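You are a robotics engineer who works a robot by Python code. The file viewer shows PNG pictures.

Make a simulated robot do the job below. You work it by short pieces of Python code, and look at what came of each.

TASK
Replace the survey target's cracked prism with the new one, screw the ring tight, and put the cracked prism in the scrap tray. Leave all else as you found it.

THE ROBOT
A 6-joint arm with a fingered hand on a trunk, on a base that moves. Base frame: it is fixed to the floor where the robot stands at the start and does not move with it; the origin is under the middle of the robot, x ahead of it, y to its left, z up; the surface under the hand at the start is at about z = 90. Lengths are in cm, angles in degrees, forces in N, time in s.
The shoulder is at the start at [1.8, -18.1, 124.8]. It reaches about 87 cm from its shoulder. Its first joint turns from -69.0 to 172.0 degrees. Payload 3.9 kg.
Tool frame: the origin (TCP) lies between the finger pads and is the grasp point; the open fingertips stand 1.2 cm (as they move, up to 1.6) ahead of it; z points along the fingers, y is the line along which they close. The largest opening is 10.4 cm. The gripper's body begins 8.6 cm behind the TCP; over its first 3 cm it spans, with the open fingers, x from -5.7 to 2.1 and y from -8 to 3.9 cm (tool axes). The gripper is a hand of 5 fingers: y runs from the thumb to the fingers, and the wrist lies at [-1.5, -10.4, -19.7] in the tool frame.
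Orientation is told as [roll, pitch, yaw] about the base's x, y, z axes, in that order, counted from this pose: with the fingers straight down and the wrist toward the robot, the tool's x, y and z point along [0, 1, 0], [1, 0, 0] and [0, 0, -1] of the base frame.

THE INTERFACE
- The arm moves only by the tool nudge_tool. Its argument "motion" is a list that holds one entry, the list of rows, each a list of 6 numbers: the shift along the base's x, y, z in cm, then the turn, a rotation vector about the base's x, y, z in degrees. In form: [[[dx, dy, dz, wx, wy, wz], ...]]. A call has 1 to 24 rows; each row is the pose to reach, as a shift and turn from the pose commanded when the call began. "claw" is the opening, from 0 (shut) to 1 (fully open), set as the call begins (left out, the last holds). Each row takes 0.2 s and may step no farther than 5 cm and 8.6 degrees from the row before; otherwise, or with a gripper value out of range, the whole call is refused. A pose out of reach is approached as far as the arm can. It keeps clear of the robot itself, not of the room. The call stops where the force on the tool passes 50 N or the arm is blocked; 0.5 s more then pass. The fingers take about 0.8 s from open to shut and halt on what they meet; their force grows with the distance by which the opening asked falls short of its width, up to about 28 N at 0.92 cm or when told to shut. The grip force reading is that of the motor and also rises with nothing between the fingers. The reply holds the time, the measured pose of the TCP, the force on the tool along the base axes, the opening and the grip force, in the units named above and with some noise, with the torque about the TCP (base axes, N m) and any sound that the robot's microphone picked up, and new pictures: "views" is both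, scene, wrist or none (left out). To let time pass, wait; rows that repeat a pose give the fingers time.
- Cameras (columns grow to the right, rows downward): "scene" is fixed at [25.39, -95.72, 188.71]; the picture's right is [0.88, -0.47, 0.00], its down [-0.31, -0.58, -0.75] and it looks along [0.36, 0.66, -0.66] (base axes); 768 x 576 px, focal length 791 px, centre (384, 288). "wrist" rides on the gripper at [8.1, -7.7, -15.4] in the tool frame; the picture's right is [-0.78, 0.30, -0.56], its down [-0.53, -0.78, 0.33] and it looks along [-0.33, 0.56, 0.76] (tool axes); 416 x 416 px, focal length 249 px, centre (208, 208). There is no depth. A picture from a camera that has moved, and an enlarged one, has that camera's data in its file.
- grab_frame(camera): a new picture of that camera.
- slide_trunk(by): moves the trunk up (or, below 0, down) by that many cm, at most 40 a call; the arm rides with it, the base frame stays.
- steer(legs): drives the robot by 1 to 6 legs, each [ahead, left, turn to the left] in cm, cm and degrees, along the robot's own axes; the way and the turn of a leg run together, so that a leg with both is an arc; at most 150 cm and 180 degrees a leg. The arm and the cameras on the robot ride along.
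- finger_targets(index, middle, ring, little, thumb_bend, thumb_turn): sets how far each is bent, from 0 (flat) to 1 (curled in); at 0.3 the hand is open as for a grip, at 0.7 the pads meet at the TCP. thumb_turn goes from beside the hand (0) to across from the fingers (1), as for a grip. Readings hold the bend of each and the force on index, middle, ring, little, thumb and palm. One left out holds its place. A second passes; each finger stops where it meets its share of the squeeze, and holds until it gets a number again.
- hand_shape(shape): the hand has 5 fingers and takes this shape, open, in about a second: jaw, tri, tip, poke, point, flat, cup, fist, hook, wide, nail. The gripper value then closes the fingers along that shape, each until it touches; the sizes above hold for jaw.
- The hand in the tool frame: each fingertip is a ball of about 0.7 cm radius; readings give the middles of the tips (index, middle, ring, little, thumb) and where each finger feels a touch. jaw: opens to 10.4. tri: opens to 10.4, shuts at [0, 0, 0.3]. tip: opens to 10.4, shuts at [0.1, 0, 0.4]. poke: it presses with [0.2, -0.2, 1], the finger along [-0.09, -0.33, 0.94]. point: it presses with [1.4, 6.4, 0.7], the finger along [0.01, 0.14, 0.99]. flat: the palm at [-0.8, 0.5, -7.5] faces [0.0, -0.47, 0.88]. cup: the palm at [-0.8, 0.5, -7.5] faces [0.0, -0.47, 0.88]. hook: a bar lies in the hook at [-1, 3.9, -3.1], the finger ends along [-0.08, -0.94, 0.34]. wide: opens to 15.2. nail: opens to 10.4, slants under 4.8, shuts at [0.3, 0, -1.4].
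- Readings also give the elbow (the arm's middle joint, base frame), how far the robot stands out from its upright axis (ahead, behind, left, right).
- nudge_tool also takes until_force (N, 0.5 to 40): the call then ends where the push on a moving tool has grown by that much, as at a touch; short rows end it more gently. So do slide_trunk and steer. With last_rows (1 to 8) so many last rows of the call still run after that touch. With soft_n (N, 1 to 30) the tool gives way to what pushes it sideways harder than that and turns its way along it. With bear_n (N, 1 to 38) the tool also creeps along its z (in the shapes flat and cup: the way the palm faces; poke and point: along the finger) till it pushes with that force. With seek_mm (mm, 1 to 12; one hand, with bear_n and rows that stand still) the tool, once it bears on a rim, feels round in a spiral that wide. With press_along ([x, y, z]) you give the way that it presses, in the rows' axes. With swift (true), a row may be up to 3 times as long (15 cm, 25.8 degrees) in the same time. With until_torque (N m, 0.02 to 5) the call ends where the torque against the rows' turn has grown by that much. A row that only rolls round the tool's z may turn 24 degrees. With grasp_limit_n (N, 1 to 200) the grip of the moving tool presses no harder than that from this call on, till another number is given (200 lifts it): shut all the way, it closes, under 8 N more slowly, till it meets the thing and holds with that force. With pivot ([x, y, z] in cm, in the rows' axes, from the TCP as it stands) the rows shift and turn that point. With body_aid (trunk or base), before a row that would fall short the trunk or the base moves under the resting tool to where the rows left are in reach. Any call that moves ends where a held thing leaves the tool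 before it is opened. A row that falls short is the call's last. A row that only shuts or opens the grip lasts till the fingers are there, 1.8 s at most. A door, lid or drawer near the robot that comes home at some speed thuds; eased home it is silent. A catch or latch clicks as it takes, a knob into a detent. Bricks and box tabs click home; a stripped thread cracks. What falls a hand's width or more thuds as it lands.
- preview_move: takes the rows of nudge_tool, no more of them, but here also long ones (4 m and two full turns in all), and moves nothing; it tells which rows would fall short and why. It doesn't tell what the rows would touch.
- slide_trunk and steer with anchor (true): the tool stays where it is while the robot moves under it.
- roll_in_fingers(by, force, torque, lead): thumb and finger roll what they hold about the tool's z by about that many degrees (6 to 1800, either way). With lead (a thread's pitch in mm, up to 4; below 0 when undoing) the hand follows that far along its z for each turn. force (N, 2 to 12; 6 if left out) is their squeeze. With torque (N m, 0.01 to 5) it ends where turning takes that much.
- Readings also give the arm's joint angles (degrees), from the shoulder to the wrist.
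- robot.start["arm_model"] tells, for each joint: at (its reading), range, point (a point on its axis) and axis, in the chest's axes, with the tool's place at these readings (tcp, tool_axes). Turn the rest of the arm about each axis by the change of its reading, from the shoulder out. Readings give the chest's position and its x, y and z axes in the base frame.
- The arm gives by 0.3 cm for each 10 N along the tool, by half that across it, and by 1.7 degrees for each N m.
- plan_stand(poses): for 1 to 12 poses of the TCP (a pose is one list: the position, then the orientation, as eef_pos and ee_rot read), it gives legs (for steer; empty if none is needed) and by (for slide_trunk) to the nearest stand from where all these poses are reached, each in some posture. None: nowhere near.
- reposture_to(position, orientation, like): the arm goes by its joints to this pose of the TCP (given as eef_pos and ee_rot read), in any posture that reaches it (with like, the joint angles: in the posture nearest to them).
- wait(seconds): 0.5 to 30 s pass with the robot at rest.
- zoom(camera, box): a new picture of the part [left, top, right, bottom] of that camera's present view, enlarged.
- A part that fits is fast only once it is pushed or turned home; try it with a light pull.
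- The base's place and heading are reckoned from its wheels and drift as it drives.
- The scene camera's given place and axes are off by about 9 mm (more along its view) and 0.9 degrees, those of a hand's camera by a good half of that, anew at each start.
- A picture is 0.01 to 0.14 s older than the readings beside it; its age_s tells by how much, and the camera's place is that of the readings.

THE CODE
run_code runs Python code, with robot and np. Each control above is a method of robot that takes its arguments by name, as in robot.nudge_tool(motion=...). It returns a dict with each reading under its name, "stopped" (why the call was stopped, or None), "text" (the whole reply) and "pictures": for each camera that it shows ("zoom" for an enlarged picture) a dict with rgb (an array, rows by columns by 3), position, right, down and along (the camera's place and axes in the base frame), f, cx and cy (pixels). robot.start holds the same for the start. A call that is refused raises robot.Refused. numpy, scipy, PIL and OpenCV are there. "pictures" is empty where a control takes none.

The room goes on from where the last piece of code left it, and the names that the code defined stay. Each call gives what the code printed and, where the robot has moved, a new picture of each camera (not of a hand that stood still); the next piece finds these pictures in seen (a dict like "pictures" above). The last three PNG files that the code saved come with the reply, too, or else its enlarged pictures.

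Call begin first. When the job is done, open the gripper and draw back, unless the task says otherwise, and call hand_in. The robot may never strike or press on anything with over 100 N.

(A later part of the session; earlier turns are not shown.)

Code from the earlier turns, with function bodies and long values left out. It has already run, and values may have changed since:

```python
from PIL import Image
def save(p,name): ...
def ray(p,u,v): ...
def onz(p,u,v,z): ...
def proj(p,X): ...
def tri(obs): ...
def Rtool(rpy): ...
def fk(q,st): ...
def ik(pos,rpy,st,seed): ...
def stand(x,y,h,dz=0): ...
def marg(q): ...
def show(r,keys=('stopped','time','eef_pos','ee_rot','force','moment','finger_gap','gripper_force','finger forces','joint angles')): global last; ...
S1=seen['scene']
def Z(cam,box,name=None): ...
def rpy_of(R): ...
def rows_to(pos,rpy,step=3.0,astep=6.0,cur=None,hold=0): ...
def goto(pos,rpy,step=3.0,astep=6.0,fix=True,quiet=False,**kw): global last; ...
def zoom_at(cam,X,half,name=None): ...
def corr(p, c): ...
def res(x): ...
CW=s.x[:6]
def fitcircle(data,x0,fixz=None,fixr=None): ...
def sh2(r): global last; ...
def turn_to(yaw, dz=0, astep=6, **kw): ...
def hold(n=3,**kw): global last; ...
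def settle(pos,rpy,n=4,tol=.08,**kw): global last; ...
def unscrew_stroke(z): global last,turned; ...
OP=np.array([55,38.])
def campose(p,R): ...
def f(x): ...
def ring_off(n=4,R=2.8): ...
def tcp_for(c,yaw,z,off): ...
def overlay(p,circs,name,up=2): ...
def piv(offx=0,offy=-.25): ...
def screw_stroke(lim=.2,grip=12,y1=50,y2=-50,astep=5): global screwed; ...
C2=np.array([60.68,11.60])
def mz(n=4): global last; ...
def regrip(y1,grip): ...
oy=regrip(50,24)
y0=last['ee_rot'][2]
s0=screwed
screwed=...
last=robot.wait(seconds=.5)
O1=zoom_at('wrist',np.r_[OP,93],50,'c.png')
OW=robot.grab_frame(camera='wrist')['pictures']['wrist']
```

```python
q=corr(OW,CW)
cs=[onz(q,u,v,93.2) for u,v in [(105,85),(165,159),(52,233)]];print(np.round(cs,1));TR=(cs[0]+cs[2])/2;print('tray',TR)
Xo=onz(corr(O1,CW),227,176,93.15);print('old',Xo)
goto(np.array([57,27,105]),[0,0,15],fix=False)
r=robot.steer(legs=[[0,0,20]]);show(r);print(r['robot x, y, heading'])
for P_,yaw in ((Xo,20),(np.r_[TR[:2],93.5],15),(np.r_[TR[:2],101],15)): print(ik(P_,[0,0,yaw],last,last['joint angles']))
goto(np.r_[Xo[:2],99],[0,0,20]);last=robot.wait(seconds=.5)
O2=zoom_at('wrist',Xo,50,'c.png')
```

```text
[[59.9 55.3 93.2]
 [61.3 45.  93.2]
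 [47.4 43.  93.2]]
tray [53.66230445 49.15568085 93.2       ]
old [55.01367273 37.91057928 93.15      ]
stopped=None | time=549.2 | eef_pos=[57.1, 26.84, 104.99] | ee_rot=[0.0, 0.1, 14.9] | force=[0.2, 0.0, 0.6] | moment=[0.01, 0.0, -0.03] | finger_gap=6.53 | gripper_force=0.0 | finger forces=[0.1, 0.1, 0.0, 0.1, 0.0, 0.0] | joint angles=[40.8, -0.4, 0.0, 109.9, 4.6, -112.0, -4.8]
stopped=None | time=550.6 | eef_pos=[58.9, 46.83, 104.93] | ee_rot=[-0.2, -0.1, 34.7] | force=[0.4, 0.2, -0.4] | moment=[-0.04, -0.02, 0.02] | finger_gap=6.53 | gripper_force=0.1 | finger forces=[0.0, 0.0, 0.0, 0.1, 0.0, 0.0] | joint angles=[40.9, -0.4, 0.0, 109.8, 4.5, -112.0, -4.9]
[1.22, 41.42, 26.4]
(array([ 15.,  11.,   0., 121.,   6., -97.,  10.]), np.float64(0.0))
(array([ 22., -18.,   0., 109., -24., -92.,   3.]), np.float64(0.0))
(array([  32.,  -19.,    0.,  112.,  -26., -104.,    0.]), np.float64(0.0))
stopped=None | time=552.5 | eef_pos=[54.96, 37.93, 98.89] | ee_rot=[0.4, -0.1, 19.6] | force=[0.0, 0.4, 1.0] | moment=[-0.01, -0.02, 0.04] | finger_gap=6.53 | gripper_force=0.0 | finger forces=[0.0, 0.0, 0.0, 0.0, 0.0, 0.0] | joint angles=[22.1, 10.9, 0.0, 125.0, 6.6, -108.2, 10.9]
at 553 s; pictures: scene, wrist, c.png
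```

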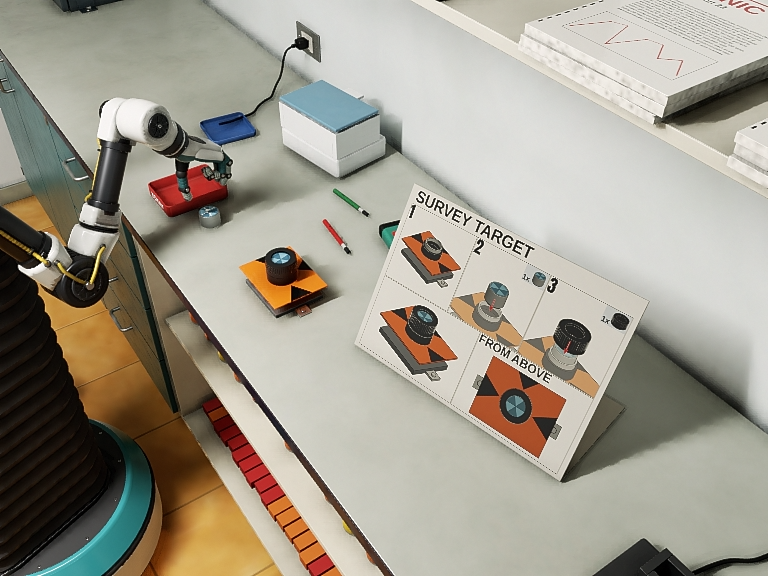

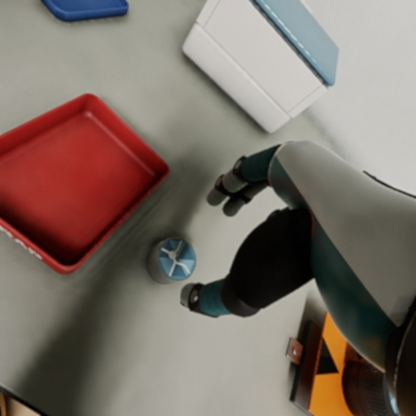

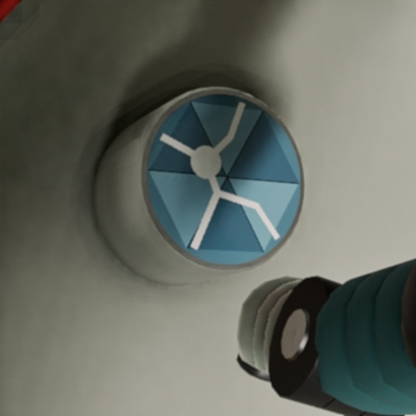

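```python
Xo=onz(corr(O2,CW),227,178,93.15);print(Xo)
q=corr(seen['wrist'],CW)
cs=[onz(q,u,v,93.2) for u,v in [(90,92),(171,170),(64,277)]];print(np.round(cs,1));TR=(cs[0]+cs[2])/2;print('tray',TR)
g=np.r_[Xo[:2],92.9]
goto(g,[0,0,20],step=.7,until_force=4,fix=False);settle(g,[0,0,20],n=2,tol=.12);show(last)
sh2(hold(4,claw=0,grasp_limit_n=9))
r=robot.nudge_tool(motion=[[[0,0,.5*k,0,0,0] for k in range(1,15)]],until_force=5);sh2(r)
print(robot.preview_move(motion=[rows_to(np.r_[TR[:2]+[.5,0],100],[0,0,20],step=1.5)])['text'])
```

```text
[55.07788401 37.72382737 93.15      ]
[[59.9 55.3 93.2]
 [61.3 44.7 93.2]
 [47.5 43.1 93.2]]
tray [53.70072479 49.18518349 93.2       ]
stopped=None | time=555.8 | eef_pos=[55.13, 37.71, 92.97] | ee_rot=[-0.3, 0.0, 20.2] | force=[0.1, 0.6, 0.6] | moment=[0.01, 0.03, 0.0] | finger_gap=6.53 | gripper_force=0.0 | finger forces=[0.0, 0.0, 0.0, 0.0, 0.1, 0.0] | joint angles=[14.7, 10.3, 0.0, 121.1, 5.2, -97.1, 9.8]
stopped=None | time=555.8 | eef_pos=[55.13, 37.71, 92.97] | ee_rot=[-0.3, 0.0, 20.2] | force=[0.1, 0.6, 0.6] | moment=[0.01, 0.03, 0.0] | finger_gap=6.53 | gripper_force=0.0 | finger forces=[0.0, 0.0, 0.0, 0.0, 0.1, 0.0] | joint angles=[14.7, 10.3, 0.0, 121.1, 5.2, -97.1, 9.8]
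None pos [55.11, 37.72, 92.96] rot [-0.3, -0.1, 20.2] F [-0.19, 0.12, 0.06] M [0.0, 0.01, -0.01] gap 3.46 ff [4.8, 4.4, 0.1, 0.1, 9.0, 0.0] touch [[0.73, 1.83, 0.33], [-0.73, 1.78, 0.4], None, None, [0.03, -2.26, 0.33]] []
None pos [55.23, 37.77, 100.09] rot [-0.3, -0.1, 20.2] F [-0.6, -0.1, -1.3] M [-0.01, 0.03, -0.01] gap 3.46 ff [5.1, 4.2, 0.0, 0.0, 9.1, 0.1] touch [[0.74, 1.82, 0.35], [-0.75, 1.83, 0.41], None, None, [0.21, -2.26, 0.37]] []
would fall short: row 8 (row 8: the arm would meet the robot's body; short by 1.7 cm and 0.0 degrees; no clear posture reaches the last pose from here; it does with the base 10.0 cm ahead and 0.0 to the left; it does with the tool turned by [6.0, 14.0, 0.0] degrees about the base axes; with body_aid the robot looks for a place from which the rows are in reach)
fingertips at the last pose, as now bent (base frame): [[56.0, 50.8, 99.5], [56.5, 49.1, 99.5], [54.6, 46.7, 106.4], [54.8, 45.5, 106.9], [51.5, 48.3, 99.7]]
at 561 s; pictures: scene, wrist
```

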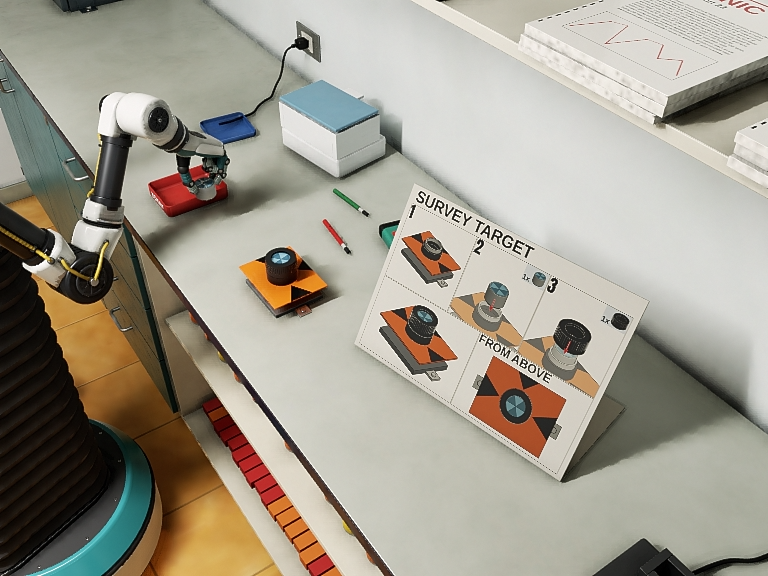

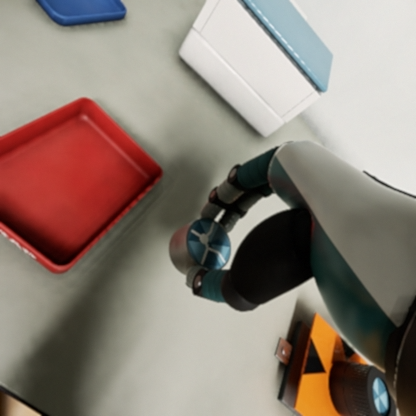

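```python
r=robot.steer(legs=[[0,0,10]]);show(r);print(r['robot x, y, heading'])
goto(np.r_[TR[:2]+[.3,0],99],[0,0,22],step=1)
p=zoom_at('scene',np.r_[TR[:2],95],55,'a.png')
```

```text
stopped=None | time=562.9 | eef_pos=[55.07, 47.2, 100.02] | ee_rot=[-0.4, 0.0, 30.2] | force=[0.0, -0.9, -0.4] | moment=[-0.02, 0.01, 0.01] | finger_gap=3.35 | gripper_force=8.9 | finger forces=[4.3, 4.5, 0.0, 0.0, 8.7, 0.0] | joint angles=[23.8, 11.6, 0.0, 125.2, 7.3, -110.1, 10.5]
[1.18, 41.62, 36.6]
stopped=None | time=564.7 | eef_pos=[54.06, 49.29, 99.04] | ee_rot=[0.0, -0.3, 21.9] | force=[-0.1, -0.9, 0.2] | moment=[0.02, 0.02, 0.02] | finger_gap=3.32 | gripper_force=8.8 | finger forces=[4.4, 4.4, 0.0, 0.0, 8.8, 0.0] | joint angles=[24.2, 0.3, 0.0, 122.4, -9.1, -108.1, 9.0]
at 565 s; pictures: scene, wrist, a.png
```

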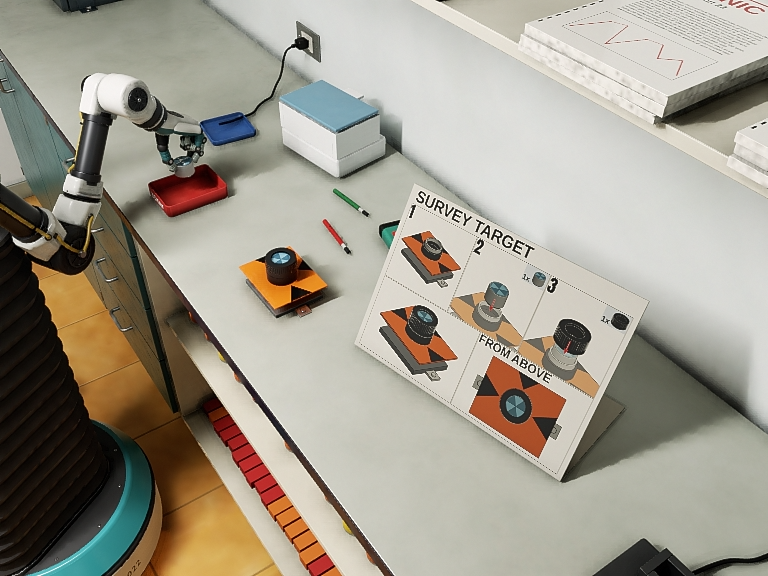

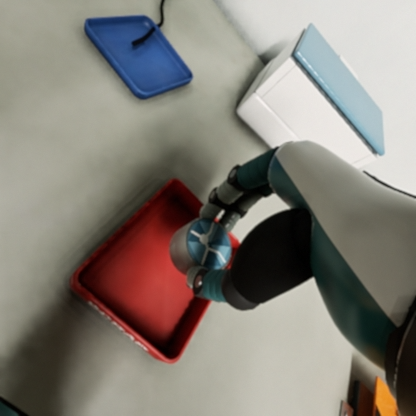

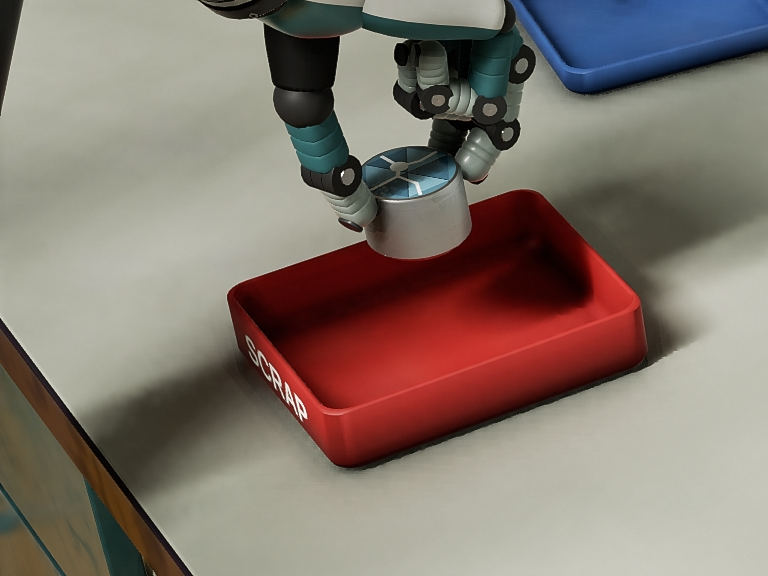

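```python
goto(np.r_[TR[:2],94.4],[0,0,15],step=.7,until_force=3,fix=False)
if not last['stopped']:
    r=robot.nudge_tool(motion=[[[0,0,-.1*k,0,0,0] for k in range(1,21)]],until_force=2.5);sh2(r)
sh2(hold(4))
p=zoom_at('scene',np.r_[TR[:2],93],55,'a.png')
```

```text
stopped=None | time=567.0 | eef_pos=[53.64, 48.97, 94.42] | ee_rot=[0.0, 0.2, 15.1] | force=[0.2, -0.6, -0.2] | moment=[0.01, 0.02, 0.03] | finger_gap=3.36 | gripper_force=8.9 | finger forces=[5.5, 4.3, 0.1, 0.1, 9.4, 0.1] | joint angles=[18.3, -3.0, 0.0, 119.1, -16.1, -100.1, 13.7]
stopped in row 12: the force on the tool changed by as much as was asked; the commanded pose now lies on the row's line, as far along as the tool got pos [53.63, 49.04, 93.37] rot [0.0, 0.2, 15.1] F [-1.3, -0.9, -0.4] M [0.0, 0.0, -0.04] gap 3.41 ff [5.3, 4.4, 0.0, 0.0, 9.2, 0.0] touch [[0.67, 1.82, 0.42], [-0.72, 1.71, 0.41], None, None, [-0.04, -2.28, 0.31]] []
None pos [53.63, 49.04, 93.39] rot [0.0, 0.3, 15.1] F [-0.23, -0.08, 0.54] M [0.01, 0.04, 0.02] gap 3.3 ff [5.3, 4.2, 0.0, 0.1, 9.5, 0.0] touch [[0.69, 1.84, 0.38], [-0.67, 1.83, 0.38], None, None, [-0.06, -2.27, 0.37]] []
at 571 s; pictures: scene, wrist, a.png
```

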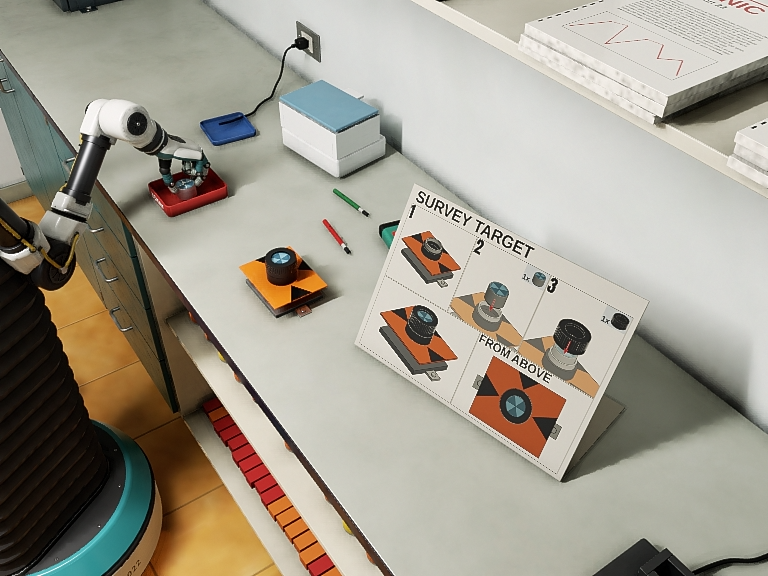

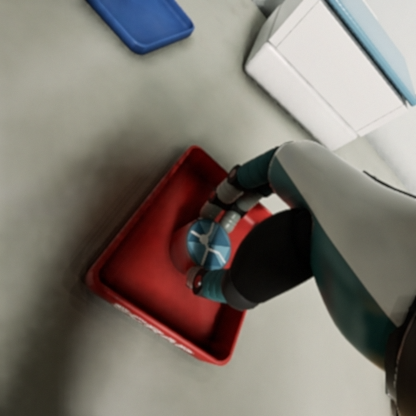

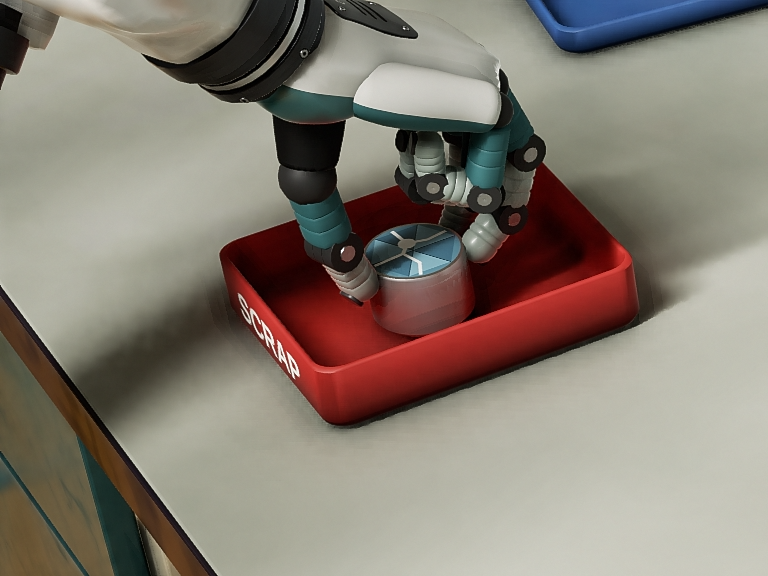

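```python
hold(3,claw=.56)
goto(np.r_[TR[:2],103],[0,0,15],step=1,fix=False)
goto(np.array([57,52,113]),[0,-15,30],step=2,claw=1,fix=False)
r=robot.slide_trunk(by=8);show(r)
r=robot.steer(legs=[[-8,0,0]]);show(r);print(r['robot x, y, heading'])
r=robot.wait(seconds=2);show(r)
SE=robot.grab_frame(camera='scene')['pictures']['scene']
Image.fromarray(np.vstack([np.asarray(S1['rgb'])[60:360,100:500],np.asarray(SE['rgb'])[60:360,100:500]]).astype(np.uint8)).resize((800,1200)).save('a.png')
p=Z('scene',[125,140,253,236],'b.png')
p=Z('scene',[225,225,345,330],'c.png')
```

```text
stopped=None | time=574.9 | eef_pos=[53.94, 49.23, 103.02] | ee_rot=[0.0, 0.2, 15.0] | force=[-0.1, 1.0, -0.6] | moment=[0.02, 0.06, -0.01] | finger_gap=6.06 | gripper_force=0.0 | finger forces=[0.0, 0.0, 0.0, 0.1, 0.1, 0.0] | joint angles=[31.3, -3.3, 0.0, 121.4, -17.9, -114.7, 9.6]
stopped=None | time=576.6 | eef_pos=[56.96, 51.92, 113.04] | ee_rot=[-0.2, -15.1, 30.2] | force=[0.4, -0.2, -0.3] | moment=[0.01, 0.0, 0.04] | finger_gap=9.59 | gripper_force=0.1 | finger forces=[0.1, 0.1, 0.1, 0.0, 0.1, 0.0] | joint angles=[41.0, 1.8, 0.0, 125.0, -4.0, -112.2, 2.7]
stopped=None | time=578.3 | eef_pos=[57.07, 51.82, 120.88] | ee_rot=[-0.1, -15.1, 30.2] | force=[0.0, -0.7, 0.1] | moment=[0.01, -0.03, 0.02] | finger_gap=9.59 | gripper_force=0.0 | finger forces=[0.0, 0.0, 0.0, 0.1, 0.0, 0.0] | joint angles=[39.2, 1.5, 0.0, 123.6, -4.1, -110.7, 2.8]
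stopped=None | time=580.1 | eef_pos=[50.51, 46.99, 121.09] | ee_rot=[-0.1, -15.2, 30.1] | force=[-0.5, 1.0, -0.3] | moment=[0.03, 0.05, 0.0] | finger_gap=9.59 | gripper_force=0.0 | finger forces=[0.0, 0.0, 0.0, 0.1, 0.0, 0.1] | joint angles=[39.4, 1.5, 0.0, 123.6, -4.2, -110.8, 2.7]
[-5.22, 36.99, 36.7]
stopped=None | time=582.3 | eef_pos=[50.48, 47.04, 120.99] | ee_rot=[-0.1, -15.1, 30.1] | force=[-0.6, 0.3, 0.6] | moment=[0.0, 0.0, 0.02] | finger_gap=9.59 | gripper_force=0.1 | finger forces=[0.0, 0.0, 0.1, 0.1, 0.0, 0.1] | joint angles=[39.4, 1.5, 0.0, 123.6, -4.2, -110.8, 2.7]
at 583 s; pictures: scene, wrist, a.png, b.png, c.png
```

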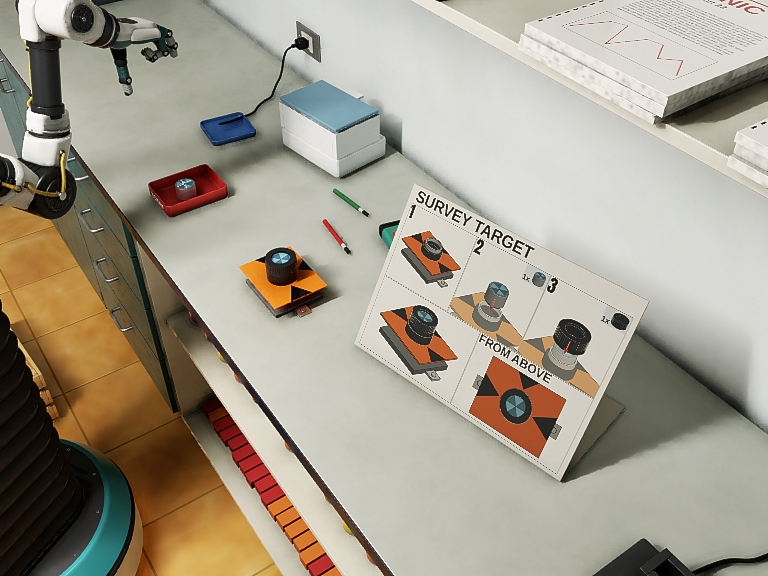

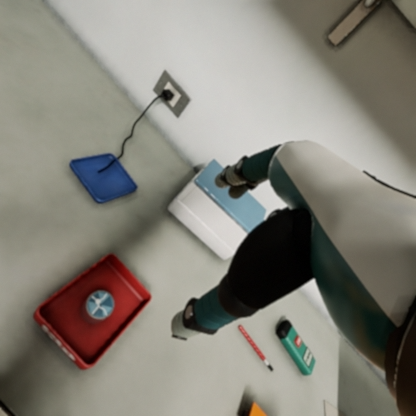

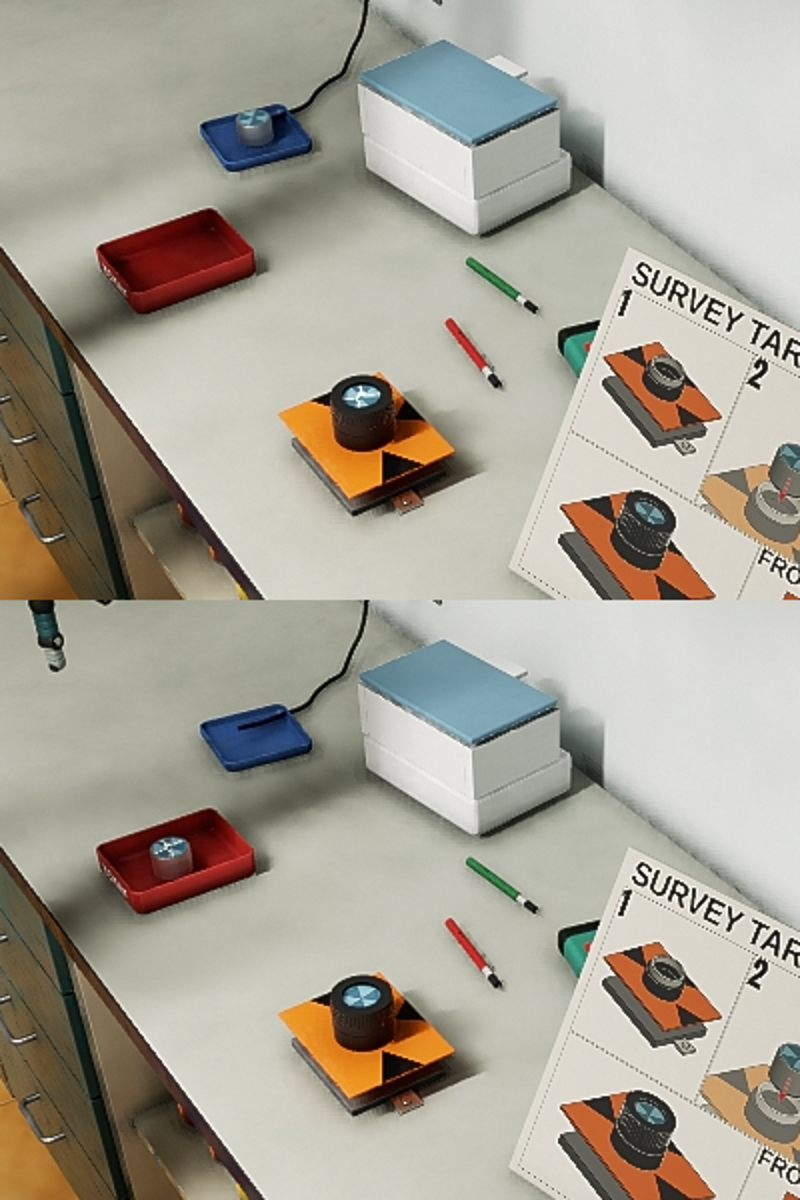

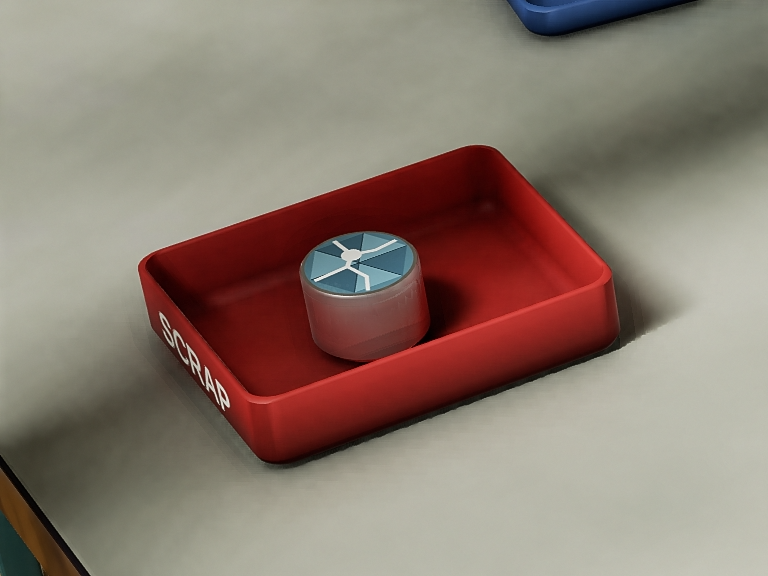

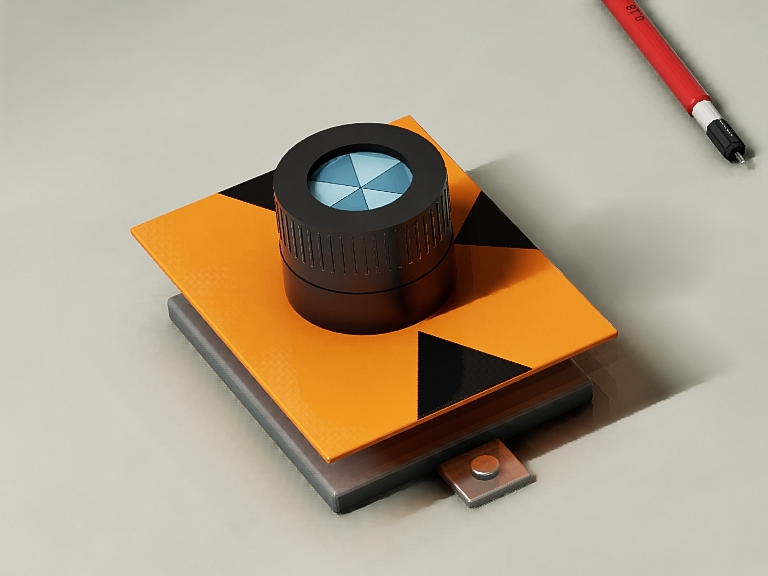

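Request:
hand_in()

```text
Handed in.
```

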